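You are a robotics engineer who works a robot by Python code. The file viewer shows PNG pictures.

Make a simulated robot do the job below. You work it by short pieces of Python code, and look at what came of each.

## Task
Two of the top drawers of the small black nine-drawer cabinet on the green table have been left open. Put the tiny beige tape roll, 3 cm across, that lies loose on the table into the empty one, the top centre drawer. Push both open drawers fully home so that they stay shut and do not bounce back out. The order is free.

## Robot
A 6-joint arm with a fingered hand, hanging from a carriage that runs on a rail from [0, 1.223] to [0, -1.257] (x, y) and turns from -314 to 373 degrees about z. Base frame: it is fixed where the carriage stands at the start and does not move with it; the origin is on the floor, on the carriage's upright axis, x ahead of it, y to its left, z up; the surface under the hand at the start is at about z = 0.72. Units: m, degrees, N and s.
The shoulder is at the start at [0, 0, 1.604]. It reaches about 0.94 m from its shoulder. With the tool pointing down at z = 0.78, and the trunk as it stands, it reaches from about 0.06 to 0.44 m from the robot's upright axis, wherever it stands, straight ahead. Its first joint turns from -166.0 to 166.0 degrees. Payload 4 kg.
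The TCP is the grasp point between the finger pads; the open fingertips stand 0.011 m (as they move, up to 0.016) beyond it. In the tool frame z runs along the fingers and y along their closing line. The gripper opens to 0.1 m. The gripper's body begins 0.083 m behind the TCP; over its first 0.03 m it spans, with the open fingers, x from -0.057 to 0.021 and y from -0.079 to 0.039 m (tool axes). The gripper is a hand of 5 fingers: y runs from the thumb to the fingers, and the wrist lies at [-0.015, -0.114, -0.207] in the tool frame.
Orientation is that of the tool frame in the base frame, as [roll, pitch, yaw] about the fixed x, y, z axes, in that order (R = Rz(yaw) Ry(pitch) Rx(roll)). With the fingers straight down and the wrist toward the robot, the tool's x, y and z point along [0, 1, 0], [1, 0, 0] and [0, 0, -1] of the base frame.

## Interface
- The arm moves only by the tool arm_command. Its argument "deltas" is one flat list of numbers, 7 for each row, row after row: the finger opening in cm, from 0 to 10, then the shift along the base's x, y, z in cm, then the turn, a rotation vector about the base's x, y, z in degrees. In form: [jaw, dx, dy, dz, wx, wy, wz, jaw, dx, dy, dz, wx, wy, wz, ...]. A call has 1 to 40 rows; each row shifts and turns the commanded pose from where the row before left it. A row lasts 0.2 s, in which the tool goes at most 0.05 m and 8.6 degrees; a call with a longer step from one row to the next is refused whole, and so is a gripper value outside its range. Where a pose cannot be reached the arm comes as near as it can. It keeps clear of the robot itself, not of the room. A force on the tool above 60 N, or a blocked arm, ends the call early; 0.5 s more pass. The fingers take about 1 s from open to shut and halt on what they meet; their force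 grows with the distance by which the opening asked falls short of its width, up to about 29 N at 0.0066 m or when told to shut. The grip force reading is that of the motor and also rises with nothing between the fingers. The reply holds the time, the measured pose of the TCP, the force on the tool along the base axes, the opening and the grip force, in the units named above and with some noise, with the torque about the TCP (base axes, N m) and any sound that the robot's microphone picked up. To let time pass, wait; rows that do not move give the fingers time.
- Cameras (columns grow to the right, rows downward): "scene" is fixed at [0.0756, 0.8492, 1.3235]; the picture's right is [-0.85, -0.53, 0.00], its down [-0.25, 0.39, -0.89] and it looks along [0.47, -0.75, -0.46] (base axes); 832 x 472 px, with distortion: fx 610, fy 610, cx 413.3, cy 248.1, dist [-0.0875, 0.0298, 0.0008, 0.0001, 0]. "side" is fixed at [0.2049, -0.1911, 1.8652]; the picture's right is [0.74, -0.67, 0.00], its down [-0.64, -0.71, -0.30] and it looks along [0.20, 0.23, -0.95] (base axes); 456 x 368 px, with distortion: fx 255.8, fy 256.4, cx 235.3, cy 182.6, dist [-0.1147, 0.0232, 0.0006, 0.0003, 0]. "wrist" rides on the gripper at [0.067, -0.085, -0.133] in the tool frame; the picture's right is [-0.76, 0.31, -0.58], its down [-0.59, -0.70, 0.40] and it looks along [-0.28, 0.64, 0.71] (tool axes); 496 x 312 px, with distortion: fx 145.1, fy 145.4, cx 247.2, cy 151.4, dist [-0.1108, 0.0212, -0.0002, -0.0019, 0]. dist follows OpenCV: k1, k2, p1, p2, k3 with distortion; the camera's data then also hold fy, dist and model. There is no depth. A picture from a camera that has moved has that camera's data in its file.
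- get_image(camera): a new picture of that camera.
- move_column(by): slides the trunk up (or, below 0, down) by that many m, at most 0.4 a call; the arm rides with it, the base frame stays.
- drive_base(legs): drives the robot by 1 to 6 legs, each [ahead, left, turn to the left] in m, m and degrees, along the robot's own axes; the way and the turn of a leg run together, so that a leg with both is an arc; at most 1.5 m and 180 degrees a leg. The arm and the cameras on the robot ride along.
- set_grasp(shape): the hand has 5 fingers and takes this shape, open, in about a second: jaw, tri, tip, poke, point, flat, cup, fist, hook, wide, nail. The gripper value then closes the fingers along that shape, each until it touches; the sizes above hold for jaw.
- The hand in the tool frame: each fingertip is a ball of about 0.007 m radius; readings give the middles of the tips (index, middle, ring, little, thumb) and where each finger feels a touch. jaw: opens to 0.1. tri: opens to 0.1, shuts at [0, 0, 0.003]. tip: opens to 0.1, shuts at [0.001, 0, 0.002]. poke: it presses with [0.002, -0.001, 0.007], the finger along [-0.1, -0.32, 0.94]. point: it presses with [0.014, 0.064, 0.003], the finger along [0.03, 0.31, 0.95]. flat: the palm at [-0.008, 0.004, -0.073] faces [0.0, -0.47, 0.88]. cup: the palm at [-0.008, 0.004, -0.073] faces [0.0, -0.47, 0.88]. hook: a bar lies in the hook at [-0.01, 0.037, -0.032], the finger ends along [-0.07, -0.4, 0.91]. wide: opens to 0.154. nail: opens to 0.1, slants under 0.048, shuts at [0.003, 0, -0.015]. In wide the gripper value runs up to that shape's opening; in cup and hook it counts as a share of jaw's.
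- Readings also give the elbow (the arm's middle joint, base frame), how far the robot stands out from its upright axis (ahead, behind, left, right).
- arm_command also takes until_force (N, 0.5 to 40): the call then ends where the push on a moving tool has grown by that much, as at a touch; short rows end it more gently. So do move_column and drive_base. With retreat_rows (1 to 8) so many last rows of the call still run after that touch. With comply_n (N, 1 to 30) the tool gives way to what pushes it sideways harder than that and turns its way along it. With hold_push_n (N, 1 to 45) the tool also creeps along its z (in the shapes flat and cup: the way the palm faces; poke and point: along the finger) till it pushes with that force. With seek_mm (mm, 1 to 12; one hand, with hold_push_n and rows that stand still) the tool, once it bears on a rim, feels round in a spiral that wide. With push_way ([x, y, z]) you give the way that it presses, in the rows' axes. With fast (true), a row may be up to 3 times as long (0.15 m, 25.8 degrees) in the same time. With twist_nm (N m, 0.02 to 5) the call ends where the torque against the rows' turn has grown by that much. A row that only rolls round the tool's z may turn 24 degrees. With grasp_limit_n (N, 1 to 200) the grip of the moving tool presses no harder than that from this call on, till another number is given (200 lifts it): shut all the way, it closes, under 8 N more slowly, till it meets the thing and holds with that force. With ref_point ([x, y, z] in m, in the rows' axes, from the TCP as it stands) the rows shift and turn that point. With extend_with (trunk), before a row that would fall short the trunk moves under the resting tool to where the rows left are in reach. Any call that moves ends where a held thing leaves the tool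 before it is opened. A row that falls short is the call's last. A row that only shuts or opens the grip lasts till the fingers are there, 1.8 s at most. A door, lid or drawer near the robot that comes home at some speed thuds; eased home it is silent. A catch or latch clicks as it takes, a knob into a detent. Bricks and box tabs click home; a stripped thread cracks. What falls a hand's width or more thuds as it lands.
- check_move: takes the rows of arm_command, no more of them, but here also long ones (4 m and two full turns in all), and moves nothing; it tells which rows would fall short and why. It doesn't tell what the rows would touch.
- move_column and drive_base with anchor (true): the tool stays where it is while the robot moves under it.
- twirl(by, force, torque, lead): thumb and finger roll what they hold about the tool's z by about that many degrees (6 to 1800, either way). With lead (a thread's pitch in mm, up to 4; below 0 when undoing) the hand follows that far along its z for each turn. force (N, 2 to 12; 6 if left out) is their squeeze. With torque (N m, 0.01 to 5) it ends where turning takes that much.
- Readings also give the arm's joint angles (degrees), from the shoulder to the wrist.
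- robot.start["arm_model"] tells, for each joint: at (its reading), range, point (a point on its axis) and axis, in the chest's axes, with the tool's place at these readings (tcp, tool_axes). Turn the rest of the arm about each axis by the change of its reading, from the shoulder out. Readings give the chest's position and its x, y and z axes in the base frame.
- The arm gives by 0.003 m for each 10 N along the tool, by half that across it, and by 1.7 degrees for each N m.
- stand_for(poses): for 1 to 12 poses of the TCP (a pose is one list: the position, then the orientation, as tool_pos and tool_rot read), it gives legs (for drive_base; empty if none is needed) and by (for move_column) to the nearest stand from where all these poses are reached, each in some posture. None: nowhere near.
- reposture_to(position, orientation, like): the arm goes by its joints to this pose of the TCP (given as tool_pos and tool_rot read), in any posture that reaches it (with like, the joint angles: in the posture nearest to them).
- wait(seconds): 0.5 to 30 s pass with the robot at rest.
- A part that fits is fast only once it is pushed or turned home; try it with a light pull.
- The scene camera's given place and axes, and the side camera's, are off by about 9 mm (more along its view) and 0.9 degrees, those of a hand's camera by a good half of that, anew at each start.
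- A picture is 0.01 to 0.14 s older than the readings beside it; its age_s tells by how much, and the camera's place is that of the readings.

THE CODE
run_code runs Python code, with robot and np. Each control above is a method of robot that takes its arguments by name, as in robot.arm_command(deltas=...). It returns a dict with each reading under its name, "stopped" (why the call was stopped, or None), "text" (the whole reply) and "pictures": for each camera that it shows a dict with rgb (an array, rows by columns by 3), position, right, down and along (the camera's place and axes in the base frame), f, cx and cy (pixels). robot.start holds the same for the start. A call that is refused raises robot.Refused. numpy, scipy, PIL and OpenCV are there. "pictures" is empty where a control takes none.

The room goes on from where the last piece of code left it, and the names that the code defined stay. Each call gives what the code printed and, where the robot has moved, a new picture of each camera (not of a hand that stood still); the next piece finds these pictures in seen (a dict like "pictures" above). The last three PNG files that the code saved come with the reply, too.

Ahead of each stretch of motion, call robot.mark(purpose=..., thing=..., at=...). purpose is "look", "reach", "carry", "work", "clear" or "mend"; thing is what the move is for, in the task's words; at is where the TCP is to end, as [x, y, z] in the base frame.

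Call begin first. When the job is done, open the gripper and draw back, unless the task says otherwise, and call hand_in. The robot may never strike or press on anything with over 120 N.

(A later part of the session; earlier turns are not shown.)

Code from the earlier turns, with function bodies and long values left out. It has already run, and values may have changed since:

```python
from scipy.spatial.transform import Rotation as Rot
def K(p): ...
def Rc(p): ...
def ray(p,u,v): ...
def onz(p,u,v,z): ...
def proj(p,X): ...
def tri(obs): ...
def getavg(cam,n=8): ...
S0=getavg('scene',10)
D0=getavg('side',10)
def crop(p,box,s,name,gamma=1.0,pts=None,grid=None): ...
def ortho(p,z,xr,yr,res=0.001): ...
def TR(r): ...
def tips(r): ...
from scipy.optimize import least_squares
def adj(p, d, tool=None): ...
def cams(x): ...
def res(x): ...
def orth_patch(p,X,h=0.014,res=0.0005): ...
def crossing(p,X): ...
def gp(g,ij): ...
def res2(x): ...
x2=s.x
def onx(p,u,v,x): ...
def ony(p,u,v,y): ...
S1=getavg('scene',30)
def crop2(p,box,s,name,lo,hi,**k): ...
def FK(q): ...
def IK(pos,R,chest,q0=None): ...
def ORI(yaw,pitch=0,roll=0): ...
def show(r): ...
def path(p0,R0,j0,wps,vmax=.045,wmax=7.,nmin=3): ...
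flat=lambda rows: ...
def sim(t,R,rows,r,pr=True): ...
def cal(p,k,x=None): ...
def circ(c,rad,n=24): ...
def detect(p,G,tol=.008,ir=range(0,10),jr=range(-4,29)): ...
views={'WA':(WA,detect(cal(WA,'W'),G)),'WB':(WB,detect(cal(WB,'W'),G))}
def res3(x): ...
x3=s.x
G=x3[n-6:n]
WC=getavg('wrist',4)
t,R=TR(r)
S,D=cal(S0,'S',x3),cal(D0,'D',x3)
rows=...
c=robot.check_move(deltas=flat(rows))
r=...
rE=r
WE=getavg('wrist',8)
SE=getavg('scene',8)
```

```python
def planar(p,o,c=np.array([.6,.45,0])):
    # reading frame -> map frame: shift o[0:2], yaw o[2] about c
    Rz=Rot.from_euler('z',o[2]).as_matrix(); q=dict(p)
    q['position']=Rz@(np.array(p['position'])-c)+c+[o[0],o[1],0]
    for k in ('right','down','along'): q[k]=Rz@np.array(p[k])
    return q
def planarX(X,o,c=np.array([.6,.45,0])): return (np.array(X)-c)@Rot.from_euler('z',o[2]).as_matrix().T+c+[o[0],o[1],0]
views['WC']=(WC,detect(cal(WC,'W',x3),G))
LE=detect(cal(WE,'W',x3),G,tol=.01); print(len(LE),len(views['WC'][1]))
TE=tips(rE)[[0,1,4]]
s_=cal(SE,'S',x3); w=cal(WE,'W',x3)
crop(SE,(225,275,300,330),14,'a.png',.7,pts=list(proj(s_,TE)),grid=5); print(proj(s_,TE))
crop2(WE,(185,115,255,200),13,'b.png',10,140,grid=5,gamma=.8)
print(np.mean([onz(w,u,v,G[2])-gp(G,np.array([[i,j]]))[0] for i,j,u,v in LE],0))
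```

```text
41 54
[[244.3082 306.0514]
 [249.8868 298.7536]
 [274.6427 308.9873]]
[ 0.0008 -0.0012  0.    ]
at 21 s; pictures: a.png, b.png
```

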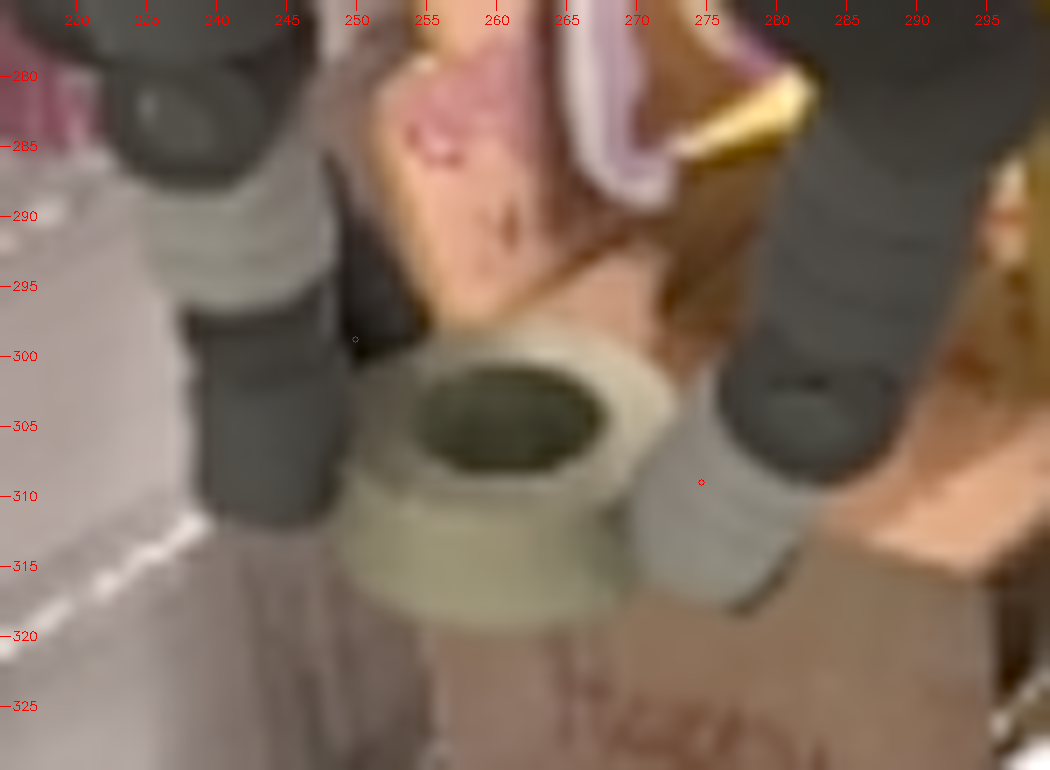

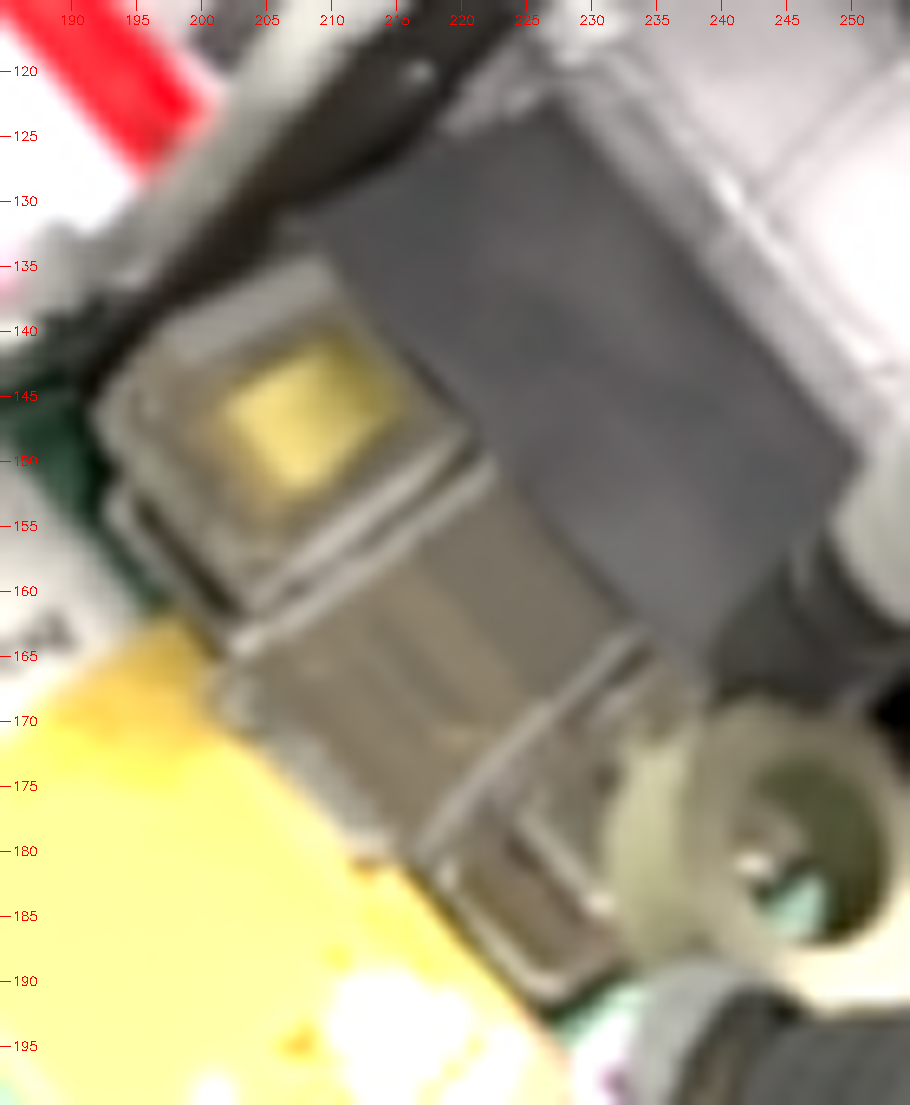

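```python
n=len(x2); NV=len(views)
anchE=[(TE[0],243.8,306.7),(TE[2],275.5,310.5)]
def res4(x):
    m=n+6*NV; r=list(res3(x[:m])); g=x[n-6:n]; o=x[m:m+3]; e=x[m+3:m+9]
    r+=[(g[2]-.7198)/.0004]; r+=list(o/[.003,.003,.005]); r+=list(e/np.array([.0005]*3+[.002]*3))
    c=planar(adj(cal(WE,'W',x),e),o)
    r+=list(((proj(c,gp(g,LE))-LE[:,2:])/.5).ravel())
    r+=list((proj(c,x[27:30])[0]-[171.5,179.8])/.6)
    r+=list((proj(c,x[24:27])[0]-[227,194.3])/1.)
    for X,u,v in anchE: r+=list((proj(cal(S0,'S',x),planarX(X,o))[0]-[u,v])/.8)
    return np.array(r)
s=least_squares(res4,np.r_[x3[:n],np.zeros(6*NV+9)],loss='soft_l1',x_scale=.001); x4=s.x; m=n+6*NV
print(x4[:18].reshape(3,6)); print(x4[18:n-6].reshape(-1,3)); print(x4[n-6:n]); print(x4[m:]); print(np.round(s.fun[-8:],1))
G=x4[n-6:n]; oE=x4[m:m+3]
wE=planar(adj(cal(WE,'W',x4),x4[m+3:m+9]),oE); S=cal(S,'S',np.zeros(18)); S=cal(S0,'S',x4); S['rgbf']=(S1['rgbf']*3+S0['rgbf'])/4
for nm,a,b in [('centre: left rim at face',(181,370),(222,150.5)),('centre: left front rim',(209,384.5),(202.7,164.3)),('centre: right front rim',(231.5,368),(217,180)),('centre: right rim at face',(206,354.5),(233.5,163.5)),('left: right front rim',(195,384),(203.5,161))]:
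    print(nm,tri([(S,*a),(wE,*b)]))
zt=x4[20]
print('top edge',onz(wE,208.5,131,zt),onz(wE,226,154,zt),onz(wE,235.5,164,zt),onz(wE,227,122,zt), onz(S,158,382,zt),onz(S,200,354.5,zt))
```

```text
[[-0.0077 -0.0019  0.0013 -0.0105  0.0022  0.0067]
 [-0.0019 -0.0019 -0.0067 -0.0041  0.0002  0.0007]
 [ 0.0005  0.0036 -0.0033 -0.0014  0.0026  0.004 ]]
[[ 0.6921  0.3835  0.8184]
 [ 0.7696  0.3843  0.8178]
 [ 0.6916  0.3844  0.7209]
 [ 0.6039  0.497   0.7207]
 [ 0.4224 -0.3383  0.732 ]]
[0.3988 0.5486 0.7194 0.0393 0.032  0.0005]
[-0.001   0.0014  0.0014  0.     -0.0003 -0.     -0.001  -0.0001  0.0002]
[ 0.1 -0.1 -0.3 -0.8  0.1  0.5 -1.5 -0.6]
centre: left rim at face (array([0.69  , 0.4744, 0.8143]), [array([-0., -0.]), array([-0.,  0.])])
centre: left front rim (array([0.6297, 0.4748, 0.8155]), [array([1.8, 1.2]), array([ 0.8, -1.3])])
centre: right front rim (array([0.6312, 0.4346, 0.8157]), [array([1.8, 1. ]), array([ 0.7, -1.3])])
centre: right rim at face (array([0.6846, 0.4359, 0.8193]), [array([-0.6, -0.6]), array([-0.3,  0.4])])
left: right front rim (array([0.6446, 0.4816, 0.811 ]), [array([4.6, 3.1]), array([ 1.9, -3.1])])
top edge [0.6927 0.5268 0.8184] [0.6884 0.4625 0.8184] [0.6908 0.4322 0.8184] [0.7666 0.5279 0.8184] [0.6898 0.5107 0.8184] [0.6908 0.4402 0.8184]
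at 21 s; pictures: none, as the robot has not moved
```

```python
t,R=TR(r)
robot.mark(purpose='carry',thing='tiny beige tape roll',at=[.661,.4535,.827])
rows=path(t,R,0,[(np.array([.645,.447,.885]),ORI(11,2),0),(np.array([.661,.4537,.843]),ORI(8,0),0)],vmax=.025,wmax=4)
c=robot.check_move(deltas=flat(rows)); print(len(rows),c['text'])
if c['text'].startswith('every'):
    r=robot.arm_command(deltas=flat(rows)); show(r)
rF=r; WF=getavg('wrist',10); SF=getavg('scene',10)
def box(x0,x1,y0,y1,z): return np.array([[x0,y0,z],[x1,y0,z],[x1,y1,z],[x0,y1,z],[x0,y0,z]])
def overlay(r,Wp,Sp,boxes,wb=(200,125,280,215),sb=(150,320,255,425)):
    w=planar(cal(Wp,'W',x4),oE); s_=cal(Sp,'S',x4)
    Tt=planarX(tips(r),oE)
    crop2(Wp,wb,12,'a.png',5,170,grid=5,gamma=.7,pts=[proj(w,b) for b in boxes]+list(proj(w,Tt[[0,1,4]])))
    crop2(Sp,sb,10,'b.png',5,170,grid=5,gamma=.7,pts=[proj(s_,b) for b in boxes]+list(proj(s_,Tt[[0,1,4]])))
    return w,s_
w,s_=overlay(r,WF,SF,[box(.634,.690,.434,.475,.8145)])
```

```text
8 every row is in reach
fingertips at the last pose, as now bent (base frame): [[0.672, 0.464, 0.839], [0.676, 0.447, 0.839], [0.644, 0.428, 0.898], [0.647, 0.419, 0.905], [0.637, 0.45, 0.84]]
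t: 22.8
tool_pos: [0.6591, 0.4537, 0.844]
tool_rot: [179.6, 0.1, 97.9]
contact_force: [-1.0, -0.8, -0.1]
wrist_torque: [0.01, 0.0, 0.0]
finger_gap: 0.0194
grasp_force: 6.6
shape: tri
fingertips: [[0.009, 0.0136, 0.0036], [-0.0094, 0.0166, 0.0043], [-0.0226, -0.0187, -0.0549], [-0.031, -0.0167, -0.0632], [-0.001, -0.0224, 0.0029]]
touch: [[0.0074, 0.0104, 0.0043], [-0.0082, 0.0115, 0.0038], -, -, [-0.0019, -0.0168, 0.003]]
joint angles: [-19.5, 35.7, 0.0, 58.1, 12.6, -56.3, -1.5]
elbow: [0.2316, 0.3325, 1.0662]
joints allow a turn about the tool's z of: [40.0, -50.0]
trunk travel left (down, up): [-0.299, 0.301]
robot x, y, heading: [-0.0004, 0.2485, 0.1]
stands out: [0.713, 0.096, 0.276, 0.094]
chest position: [0.0007, 0.251, 1.3474]
chest axes: [[1.0, -0.004, 0.0], [0.004, 1.0, 0.0], [0.0, 0.0, 1.0]]
at 23 s; pictures: scene, wrist, side, a.png, b.png
```

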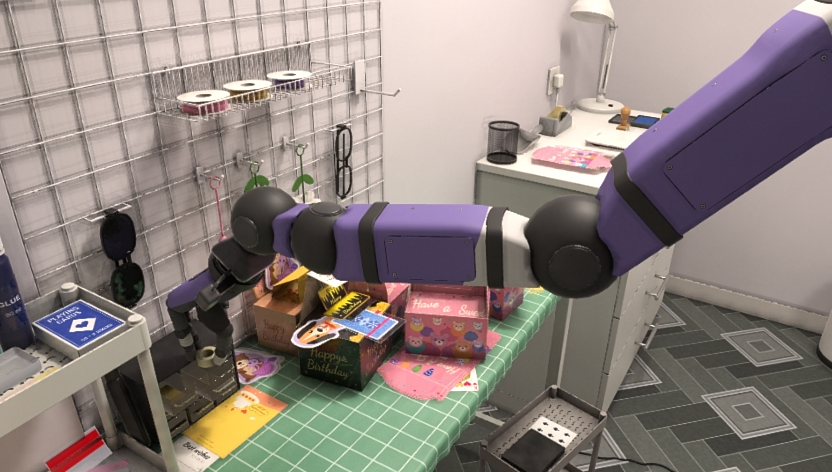

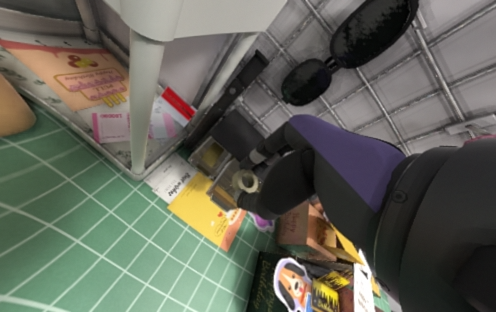

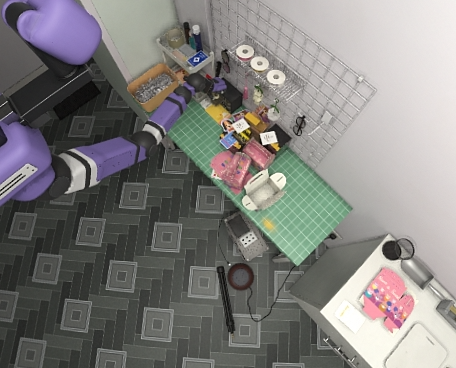

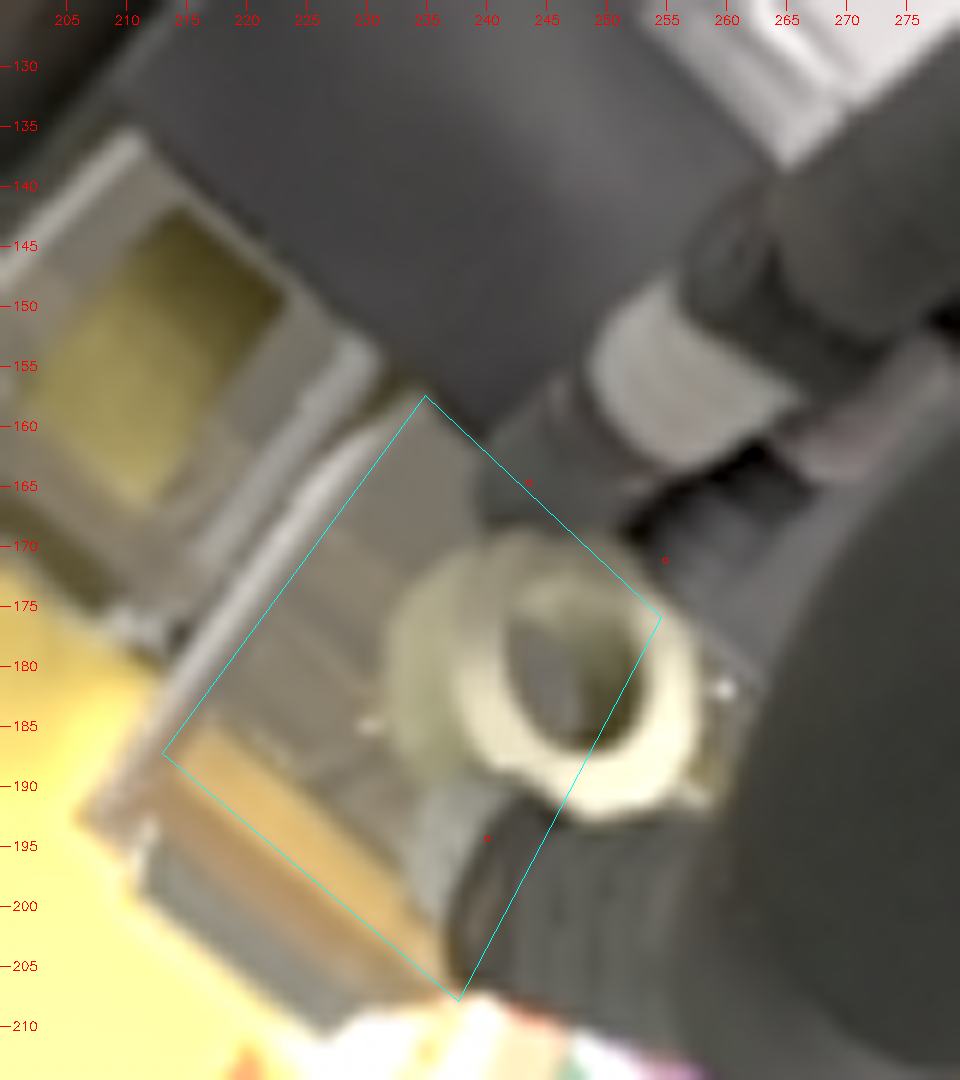

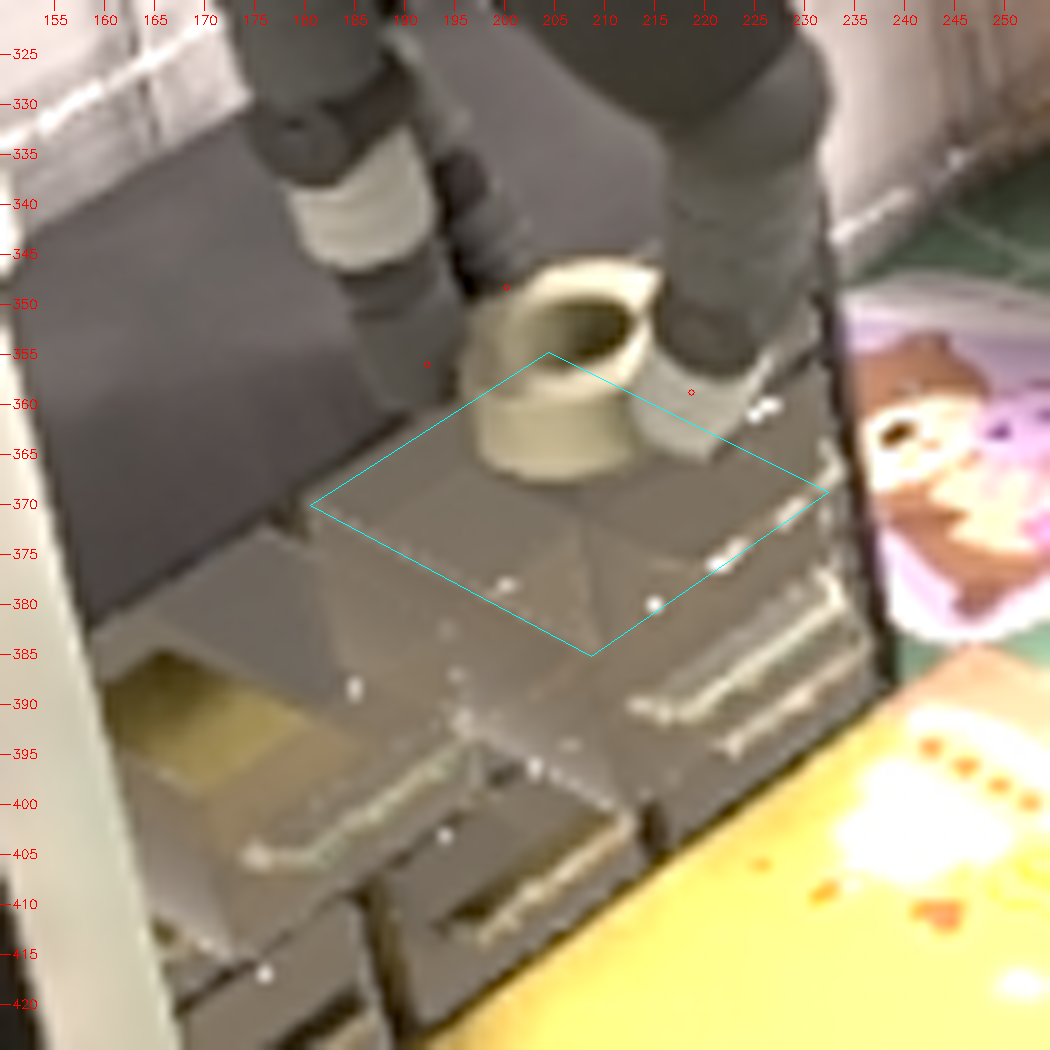

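```python
LF=detect(w,G,tol=.008); print(len(LF), np.mean([onz(w,u,v,G[2])-gp(G,np.array([[i,j]]))[0] for i,j,u,v in LF],0))
def reg(p,L,extra=[]):
    f=lambda e:np.r_[((proj(adj(p,e),gp(G,L))-L[:,2:])/.5).ravel(),e/np.array([.001]*3+[.003]*3)]
    s=least_squares(f,np.zeros(6),loss='soft_l1',x_scale=.001); print('reg',s.x); return adj(p,s.x)
wF=reg(w,LF)
print('front-left corner',tri([(wE,202.5,164.3),(wF,206.3,192.5)]))
for z in (.8145,.812,.80):
    print(z,'F corner',onz(wF,206.3,192.5,z),'rim pts',onz(wF,226,164,z),onz(wF,214,181,z),'handle',onz(wF,210.5,199,z),onz(wF,226,211,z))
print('E',onz(wE,202.5,164.3,.8145),onz(wE,216.8,180.5,.8145),onz(wE,200.8,168,.80),onz(wE,213,181,.80))
print('face edge',onz(wF,232,153,.8184),onz(wF,220,143,.8184),onz(wF,263,181,.8184))
print('roll top',tri([(w,247.6,180),(s_,206.7,352.8)]))
crop(WF,(185,125,275,220),11,'a.png',1,grid=5)
crop2(S,(190,355,245,410),18,'b.png',25,95,grid=5,gamma=1)
```

```text
17 [-0.0017 -0.0006  0.    ]
reg [ 0.0002 -0.0011  0.0004 -0.0014 -0.0016 -0.0011]
front-left corner (array([0.6289, 0.4759, 0.8093]), [array([-1., -0.]), array([ 1.6, -0.2])])
0.8145 F corner [0.6254 0.4783 0.8145] rim pts [0.673  0.48   0.8145] [0.6426 0.4791 0.8145] handle [0.6226 0.4698 0.8145] [0.6232 0.4459 0.8145]
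0.812 F corner [0.6263 0.4778 0.812 ] rim pts [0.6748 0.4796 0.812 ] [0.6439 0.4787 0.812 ] handle [0.6236 0.4692 0.812 ] [0.6242 0.4449 0.812 ]
0.8 F corner [0.6311 0.4756 0.8   ] rim pts [0.683  0.4775 0.8   ] [0.6499 0.4765 0.8   ] handle [0.6281 0.4663 0.8   ] [0.6287 0.4403 0.8   ]
E [0.6269 0.4741 0.8145] [0.6278 0.4332 0.8145] [0.6285 0.4718 0.8   ] [0.6305 0.4368 0.8   ]
face edge [0.691  0.4834 0.8184] [0.6892 0.5052 0.8184] [0.6928 0.4198 0.8184]
roll top (array([0.6554, 0.4532, 0.8439]), [array([-0.1, -0.4]), array([ 0.4, -0. ])])
at 23 s; pictures: a.png, b.png
```

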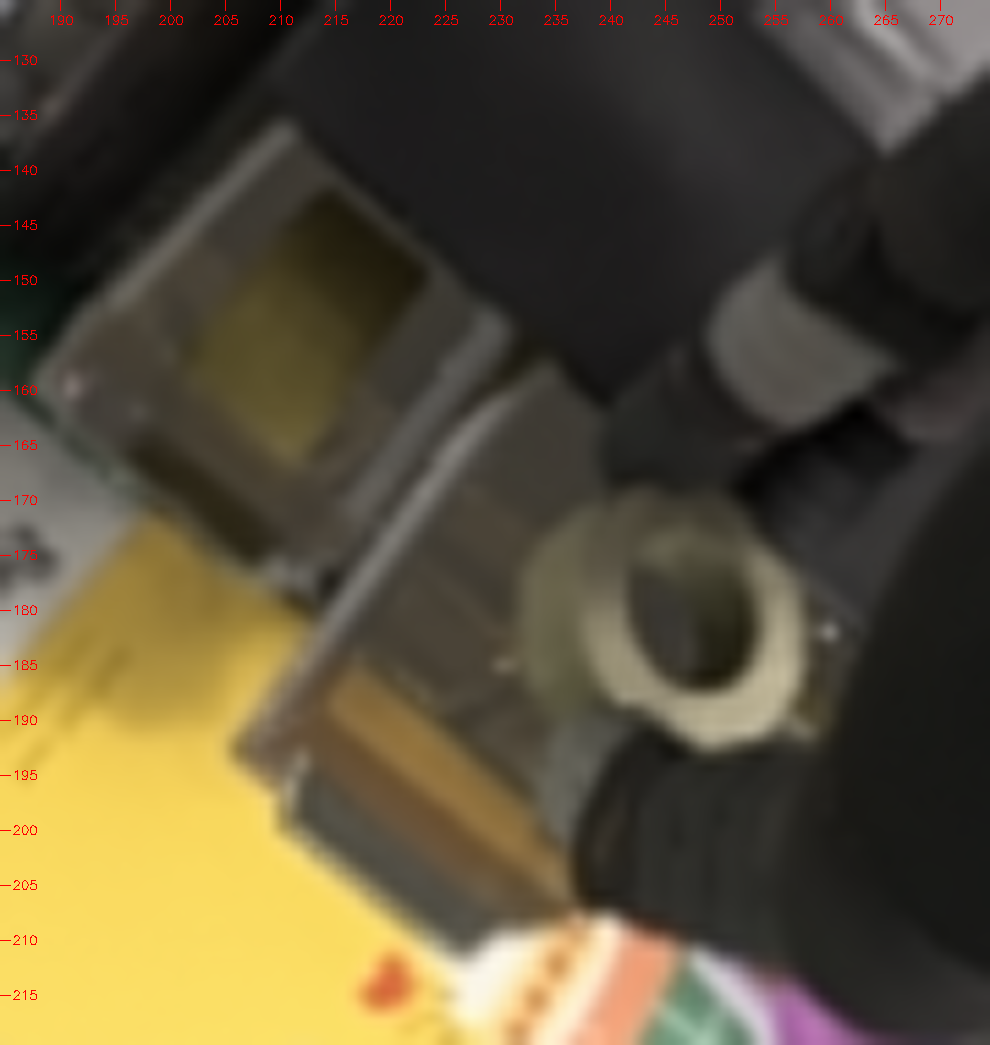

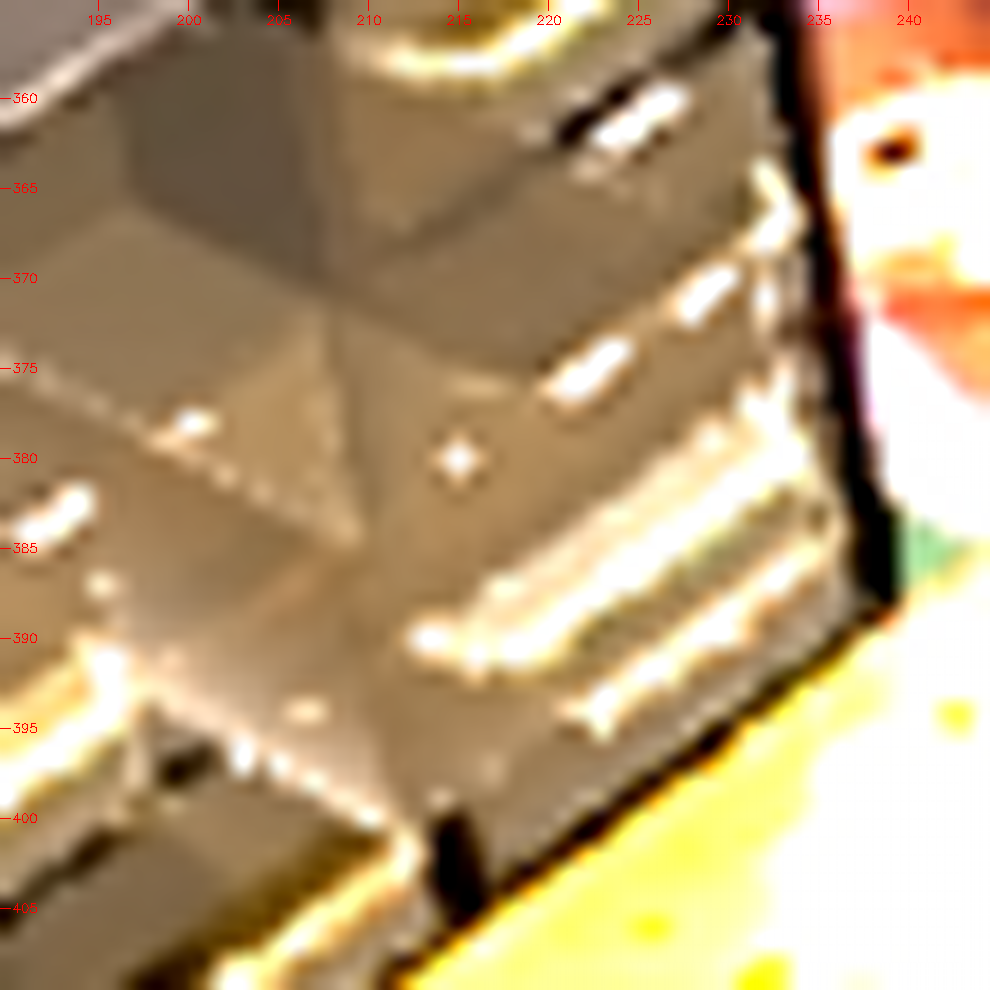

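```python
t,R=TR(r)
d=(np.array([.6622,.4548,.8268])-t)*100
rows=[[0,d[0]*a,d[1]*a,d[2]*b,0,0,0] for a,b in zip([.4,.4,.2,0,0,0],[.2,.25,.22,.15,.1,.08])]
r=robot.arm_command(deltas=flat(rows),until_force=2); show(r)
rG=r; WG=getavg('wrist',8); SG=getavg('scene',10)
w,s_=overlay(r,WG,SG,[box(.636,.690,.435,.474,.8145)])
```

```text
t: 24.3
tool_pos: [0.6628, 0.4548, 0.8246]
tool_rot: [179.9, 0.1, 97.9]
contact_force: [-0.1, 0.0, 0.1]
wrist_torque: [0.02, -0.01, 0.01]
finger_gap: 0.0199
grasp_force: 5.0
shape: tri
fingertips: [[0.0077, 0.0139, 0.0039], [-0.0094, 0.0166, 0.0043], [-0.0237, -0.0193, -0.0543], [-0.0319, -0.0169, -0.0622], [-0.0007, -0.0239, 0.0029]]
touch: [[0.0077, 0.0103, 0.0022], [-0.0079, 0.011, 0.0037], -, -, [-0.0009, -0.0168, 0.0021]]
joint angles: [-19.3, 36.7, 0.0, 53.0, 11.2, -52.6, -0.1]
elbow: [0.2361, 0.3338, 1.0691]
joints allow a turn about the tool's z of: [30.0, -40.0]
trunk travel left (down, up): [-0.299, 0.301]
robot x, y, heading: [-0.0004, 0.2485, 0.1]
stands out: [0.716, 0.096, 0.277, 0.094]
chest position: [-0.0003, 0.2501, 1.3464]
chest axes: [[1.0, -0.004, 0.0001], [0.004, 1.0, 0.0], [-0.0001, 0.0, 1.0]]
at 24 s; pictures: scene, wrist, side, a.png, b.png
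```

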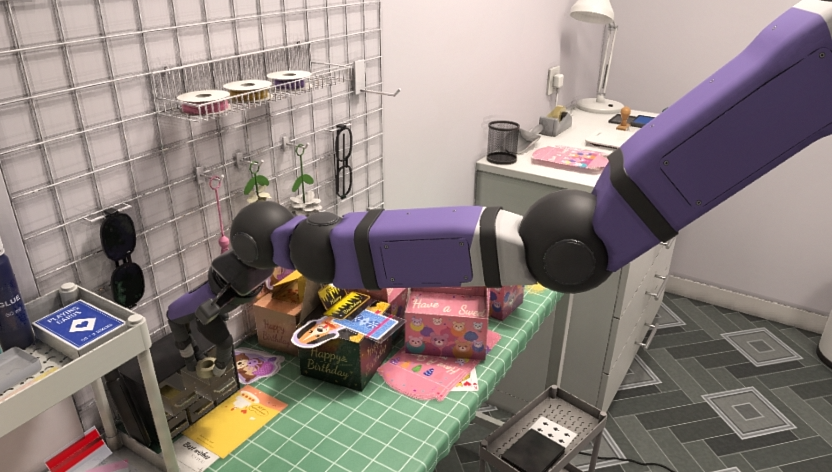

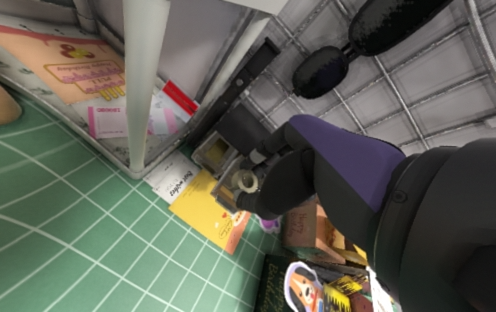

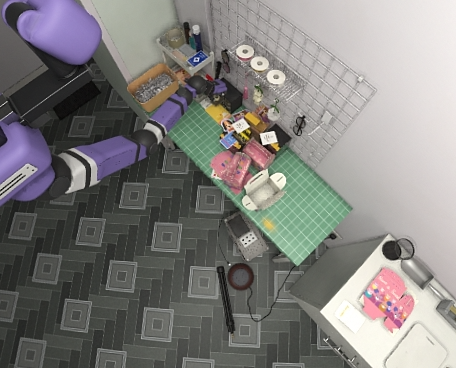

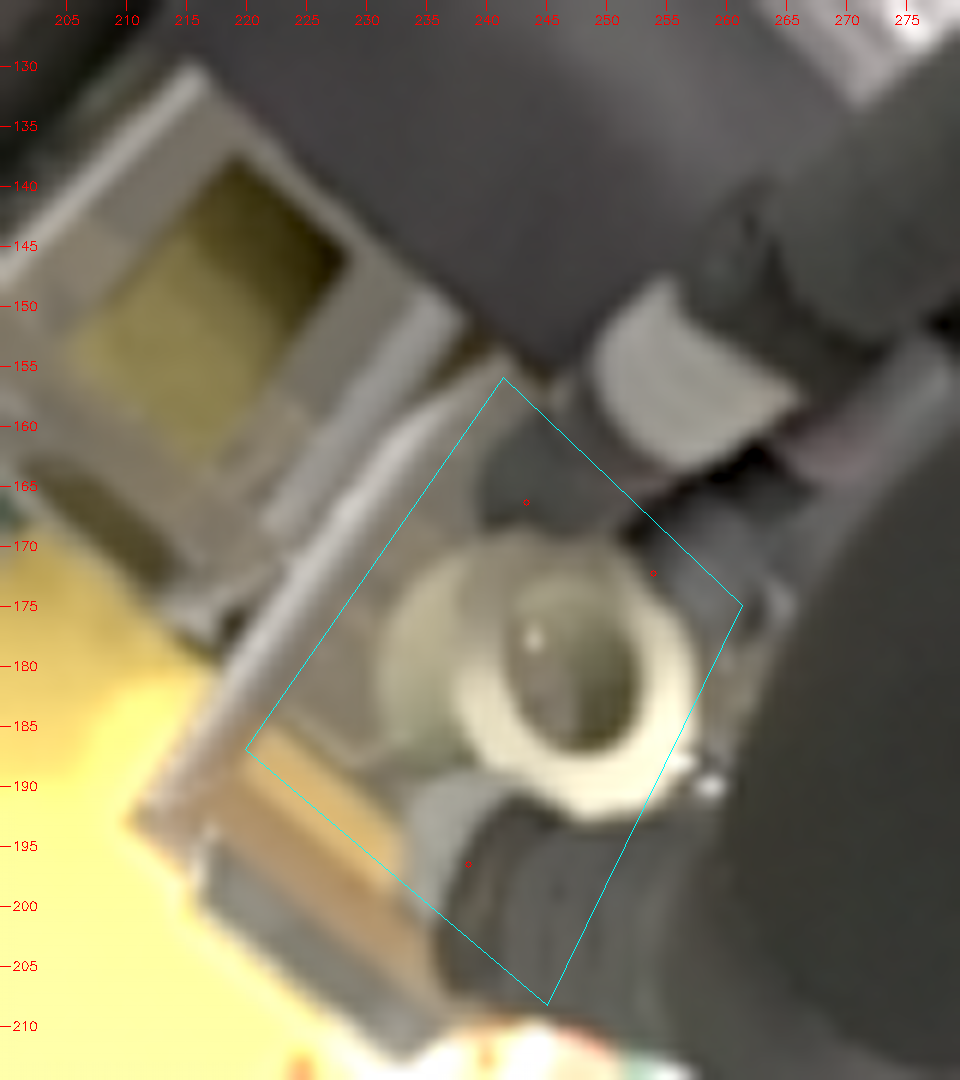

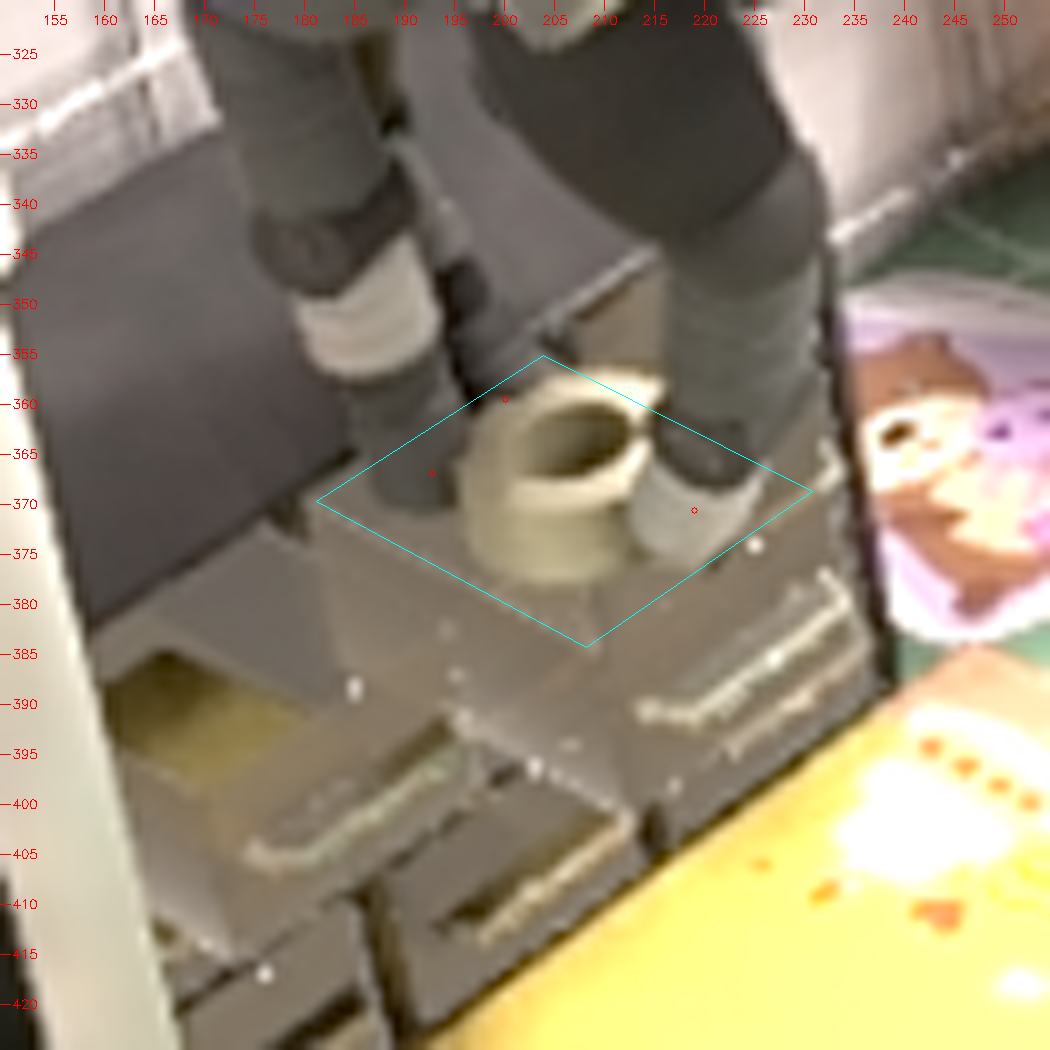

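```python
robot.mark(purpose='clear',thing='tiny beige tape roll',at=[.661,.455,.826])
r=robot.arm_command(deltas=[3.1,-.15,0,.15,0,0,0, 3.1,0,0,0,0,0,0, 3.1,0,0,0,0,0,0]); show(r)
rH=r; WH=getavg('wrist',8); SH=getavg('scene',10)
w,s_=overlay(r,WH,SH,[box(.636,.690,.435,.474,.8145)])
```

```text
t: 25.4
tool_pos: [0.6624, 0.4543, 0.8277]
tool_rot: [179.8, 0.1, 97.9]
contact_force: [0.7, 0.4, 1.0]
mean force: [0.0, -0.03, 0.29]
wrist_torque: [0.01, 0.01, 0.0]
finger_gap: 0.0296
grasp_force: 0.0
shape: tri
fingertips: [[0.0086, 0.0194, 0.0043], [-0.009, 0.02, 0.0046], [-0.0229, -0.0188, -0.0534], [-0.0319, -0.0169, -0.0622], [-0.0009, -0.0271, 0.0029]]
touch: [-, [-0.0132, 0.0259, 0.0072], -, -, [0.0036, -0.0315, 0.0118]]
joint angles: [-19.3, 36.5, 0.0, 53.7, 11.4, -52.9, -0.3]
elbow: [0.2361, 0.331, 1.0692]
joints allow a turn about the tool's z of: [30.0, -40.0]
trunk travel left (down, up): [-0.299, 0.301]
robot x, y, heading: [-0.0004, 0.2485, 0.1]
stands out: [0.719, 0.096, 0.277, 0.094]
chest position: [-0.0003, 0.2501, 1.3464]
chest axes: [[1.0, -0.004, 0.0], [0.004, 1.0, 0.0], [0.0, 0.0, 1.0]]
at 25 s; pictures: scene, wrist, side, a.png, b.png
```

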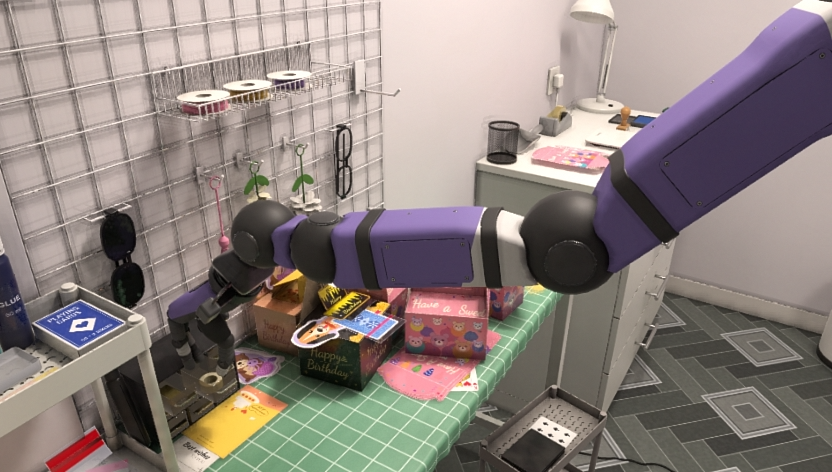

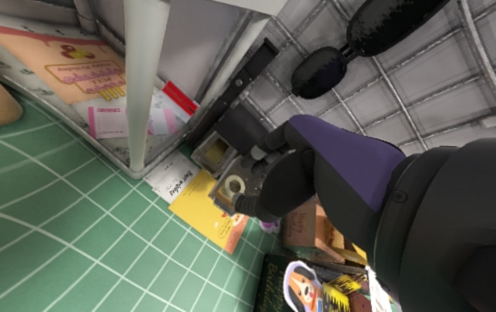

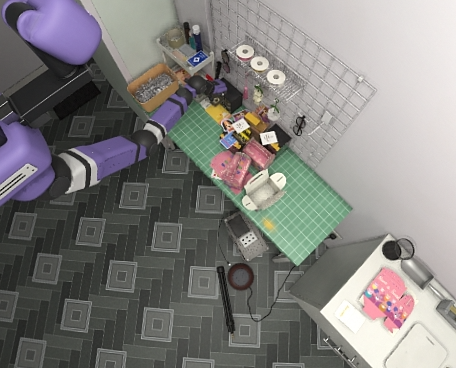

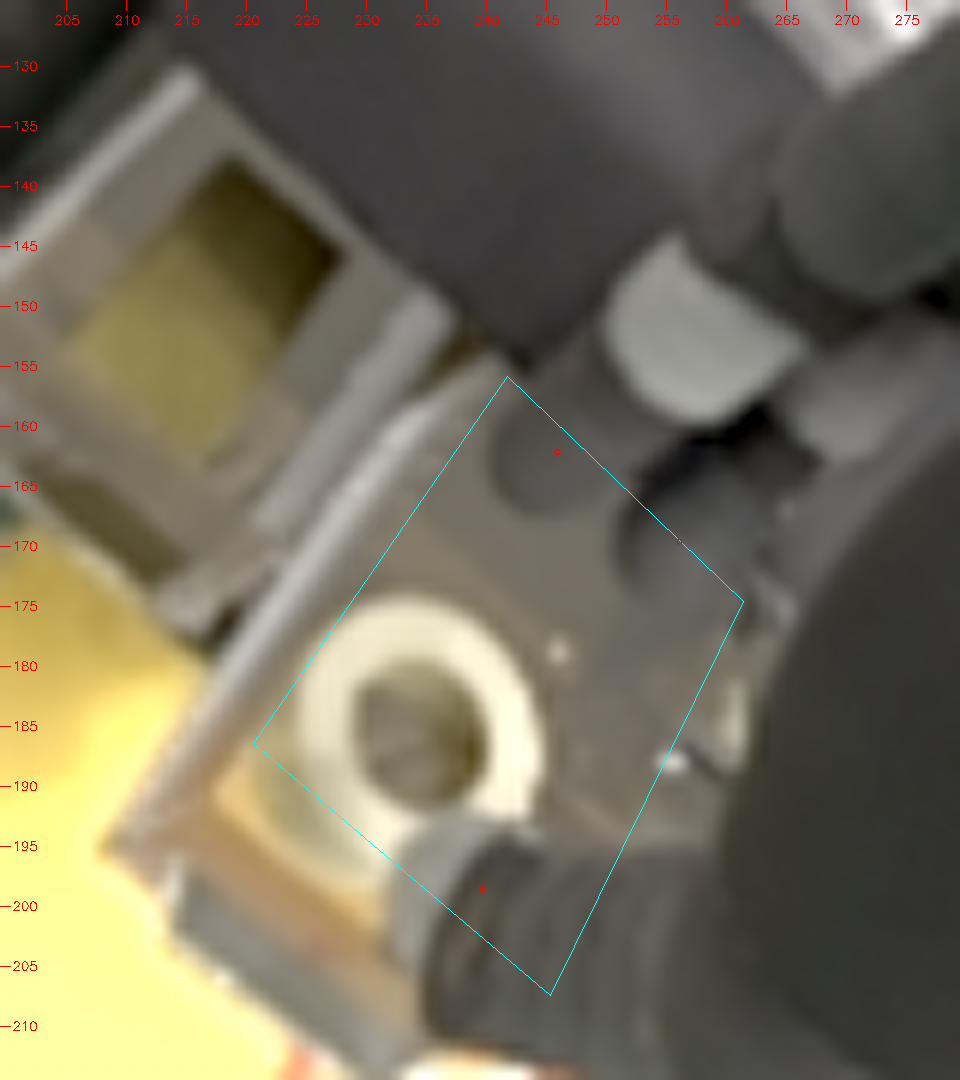

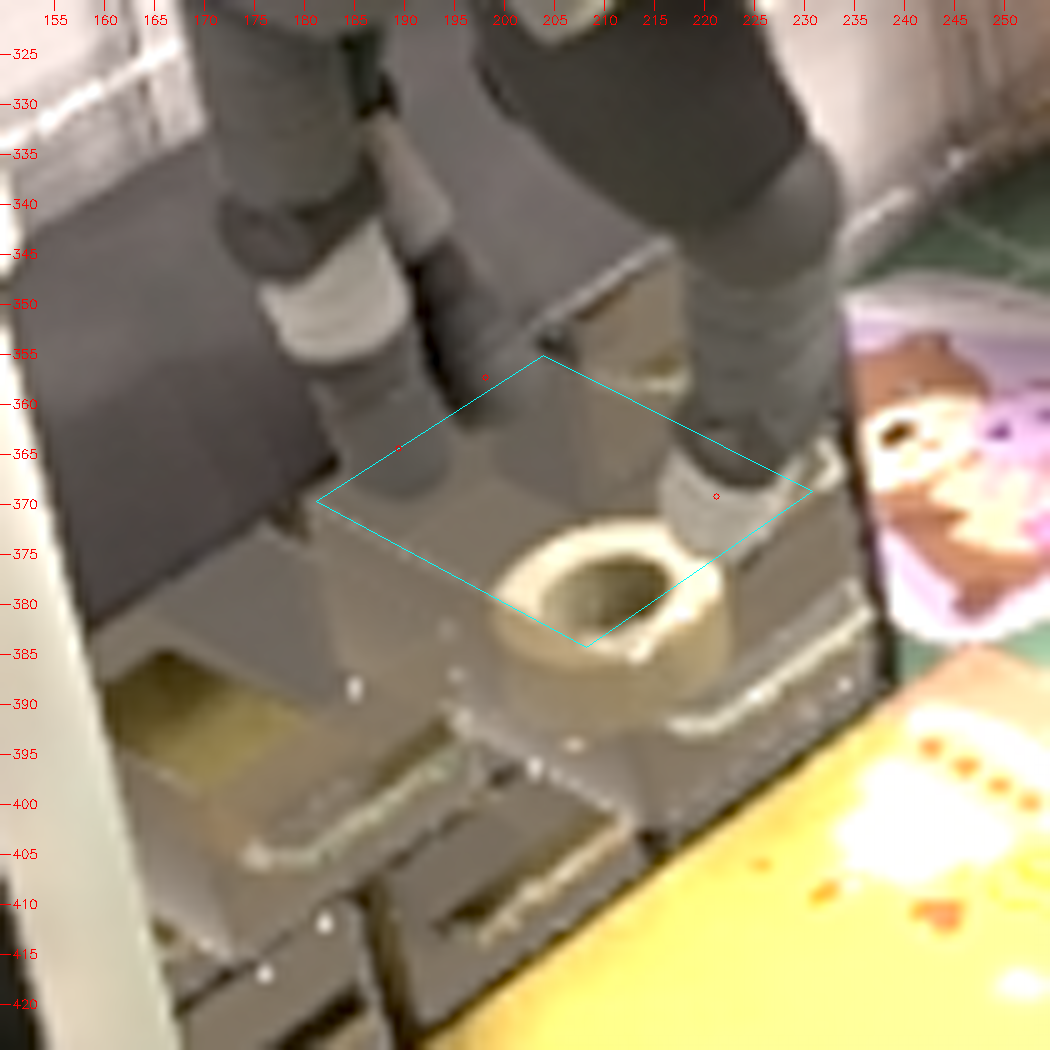

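```python
print('roll top',tri([(w,234.3,185.5),(s_,210.3,379)]))
print('handle outer-left corner, before',tri([(S,217,391.3),(wF,210.8,199.3),(wE,201,168.3)]))
print('handle outer-left corner, now',tri([(s_,220,392.3),(w,214,201.5)]))
for z in (.800,.803):
    print(z,'shut right handle',onz(S,216,357.8,z),onz(S,230,349,z),'left handle',onz(S,179.5,405.3,z),onz(S,195.5,393,z),'centre',onz(S,217.5,391.3,z),onz(S,233,379.5,z))
PT=np.array([.014,.064,.003]); Rp=ORI(8,35)
pre=np.array([.600,.4535,.802])-Rp@PT; print(pre)
t,R=TR(r)
rows=path(t,R,3.1,[(t+[-.001,0,.022],ORI(8,0),3.1),(np.array([.635,.450,.868]),ORI(8,6),3.1),(np.array([.57,.44,.84]),ORI(8,21),3.1),(pre,Rp,3.1)],vmax=.025,wmax=5)
c=robot.check_move(deltas=flat(rows)); print(len(rows),c['text']); sim(t,R,rows,r)
```

```text
roll top (array([0.6547, 0.4569, 0.8031]), [array([0.1, 0.3]), array([-0.3,  0. ])])
handle outer-left corner, before (array([0.6255, 0.4693, 0.8053]), [array([ 0.5, -0.5]), array([-1.6, -0.8]), array([0.6, 0.3])])
handle outer-left corner, now (array([0.6225, 0.4678, 0.8032]), [array([ 0.2, -0. ]), array([-0.1, -0.2])])
0.8 shut right handle [0.6877 0.4177 0.8   ] [0.6869 0.3921 0.8   ] left handle [0.6498 0.5122 0.8   ] [0.6517 0.4847 0.8   ] centre [0.6302 0.4661 0.8   ] [0.6314 0.4378 0.8   ]
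0.803 shut right handle [0.6843 0.4202 0.803 ] [0.6835 0.3947 0.803 ] left handle [0.6466 0.5141 0.803 ] [0.6485 0.4868 0.803 ] centre [0.6271 0.4684 0.803 ] [0.6283 0.4402 0.803 ]
[0.5483 0.4321 0.7677]
11 every row is in reach
fingertips at the last pose, as now bent (base frame): [[0.563, 0.444, 0.775], [0.567, 0.426, 0.776], [0.505, 0.403, 0.8], [0.503, 0.394, 0.809], [0.527, 0.428, 0.75]]
[0.662 0.454 0.834] [-19.  36.   0.  55.  12. -54.  -1.] 0.0 elbow [0.24 0.33 1.07] wrist [0.47 0.41 1.04]
[0.661 0.454 0.849] [-19.  36.   0.  58.  12. -57.  -2.] 0.0 elbow [0.24 0.33 1.07] wrist [0.47 0.41 1.05]
[0.645 0.452 0.865] [-20.  30.   0.  69.  15. -59.  -4.] 0.0 elbow [0.21 0.33 1.05] wrist [0.44 0.41 1.05]
[0.623 0.448 0.867] [-21.  24.   0.  78.  17. -56.  -5.] 0.0 elbow [0.17 0.32 1.02] wrist [0.41 0.41 1.04]
[0.6   0.445 0.859] [-22.  17.   0.  85.  18. -51.  -5.] 0.0 elbow [0.14 0.31 1.  ] wrist [0.37 0.4  1.02]
[0.579 0.442 0.848] [-24.  12.   0.  88.  18. -45.  -4.] 0.0 elbow [0.1  0.29 0.99] wrist [0.33 0.4  1.  ]
[0.567 0.439 0.835] [-24.   8.   0.  89.  18. -37.  -2.] 0.0 elbow [0.08 0.29 0.98] wrist [0.31 0.39 0.97]
[0.557 0.436 0.817] [-25.   5.   0.  87.  17. -27.  -0.] 0.0 elbow [0.06 0.28 0.98] wrist [0.29 0.38 0.95]
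[0.551 0.434 0.793] [-25.   3.   0.  82.  17. -17.   2.] 0.0 elbow [0.05 0.27 0.98] wrist [0.27 0.38 0.92]
[0.548 0.433 0.774] [-25.   3.   0.  77.  17.  -9.   3.] 0.0 elbow [0.05 0.27 0.98] wrist [0.27 0.38 0.9 ]
[0.548 0.432 0.768] [-26.   3.   0.  75.  17.  -6.   4.] 0.0 elbow [0.05 0.27 0.98] wrist [0.26 0.38 0.89]
at 25 s; pictures: scene, wrist, side
```

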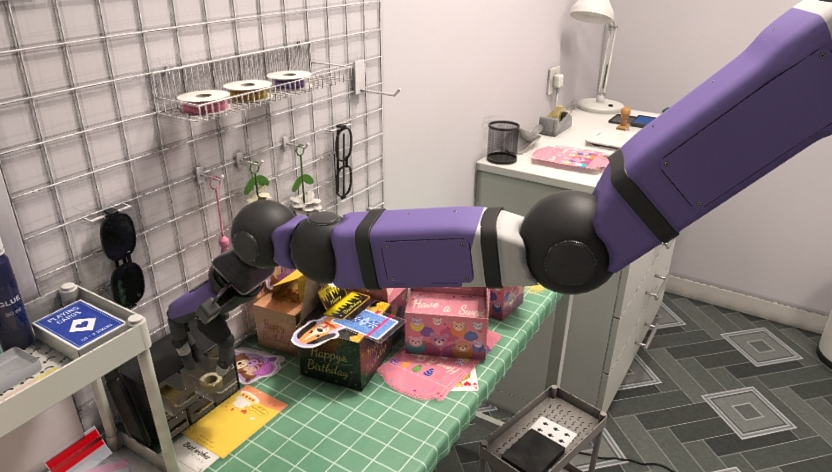

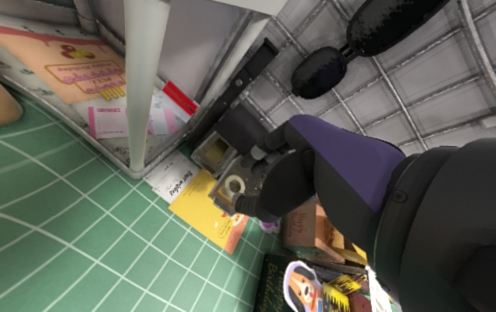

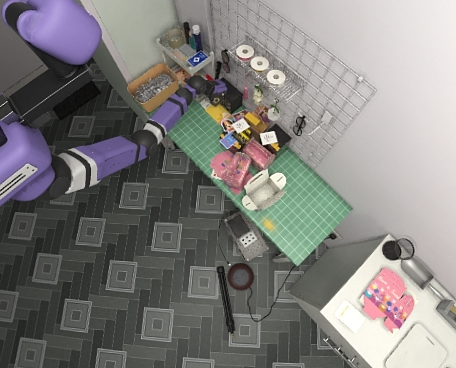

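```python
pre=np.array([.594,.4535,.818])-Rp@PT
robot.mark(purpose='reach',thing='top centre drawer',at=[float(v) for v in pre])
rows=path(t,R,3.1,[(t+[-.001,0,.022],ORI(8,0),3.1),(np.array([.635,.450,.866]),ORI(8,6),3.1),(np.array([.57,.44,.842]),ORI(8,21),3.1),(pre,Rp,3.1)],vmax=.025,wmax=5)
r=robot.arm_command(deltas=flat(rows)); show(r)
if r['stopped'] is None:
    r=robot.set_grasp(shape='point'); show(r)
rI=r; WI=getavg('wrist',8); SI=getavg('scene',10)
w,s_=overlay(r,WI,SI,[box(.632,.690,.435,.474,.8145),np.array([[.623,.44,.803],[.623,.468,.803]])],wb=(200,80,300,180),sb=(150,320,290,440))
```

```text
t: 28.0
tool_pos: [0.5413, 0.4315, 0.7848]
tool_rot: [145.1, 0.1, 98.0]
contact_force: [-0.7, -0.1, 0.9]
wrist_torque: [-0.02, -0.03, -0.01]
finger_gap: 0.0303
grasp_force: 0.0
shape: tri
fingertips: [[0.0089, 0.0224, 0.0035], [-0.0088, 0.0225, 0.0044], [-0.0229, -0.0159, -0.0413], [-0.0332, -0.0152, -0.0489], [0.0001, -0.0248, 0.0029]]
joint angles: [-26.5, 1.4, 0.0, 79.7, 17.7, -9.7, 2.7]
elbow: [0.0424, 0.2709, 0.9736]
joints allow a turn about the tool's z of: [180.0, -180.0]
trunk travel left (down, up): [-0.299, 0.301]
robot x, y, heading: [-0.0004, 0.2485, 0.1]
stands out: [0.575, 0.095, 0.244, 0.095]
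chest position: [-0.0004, 0.2501, 1.3464]
chest axes: [[1.0, -0.004, 0.0], [0.004, 1.0, 0.0001], [0.0, -0.0001, 1.0]]
t: 29.6
tool_pos: [0.5414, 0.4314, 0.785]
tool_rot: [145.1, 0.1, 98.0]
contact_force: [0.0, -0.6, -0.1]
wrist_torque: [0.02, 0.02, 0.03]
finger_gap: 0.0002
grasp_force: 0.1
shape: point
fingertips: [[0.0136, 0.0636, -0.0041], [-0.0095, -0.0175, -0.0384], [-0.024, -0.0206, -0.0442], [-0.0367, -0.0174, -0.0468], [0.019, 0.0321, -0.0257]]
joint angles: [-26.5, 1.4, 0.0, 79.8, 17.7, -9.8, 2.7]
elbow: [0.0424, 0.2709, 0.9736]
trunk travel left (down, up): [-0.299, 0.301]
robot x, y, heading: [-0.0004, 0.2485, 0.1]
stands out: [0.6, 0.095, 0.244, 0.095]
chest position: [-0.0004, 0.2501, 1.3464]
chest axes: [[1.0, -0.004, 0.0], [0.004, 1.0, 0.0], [0.0, 0.0, 1.0]]
at 30 s; pictures: scene, wrist, side, a.png, b.png
```

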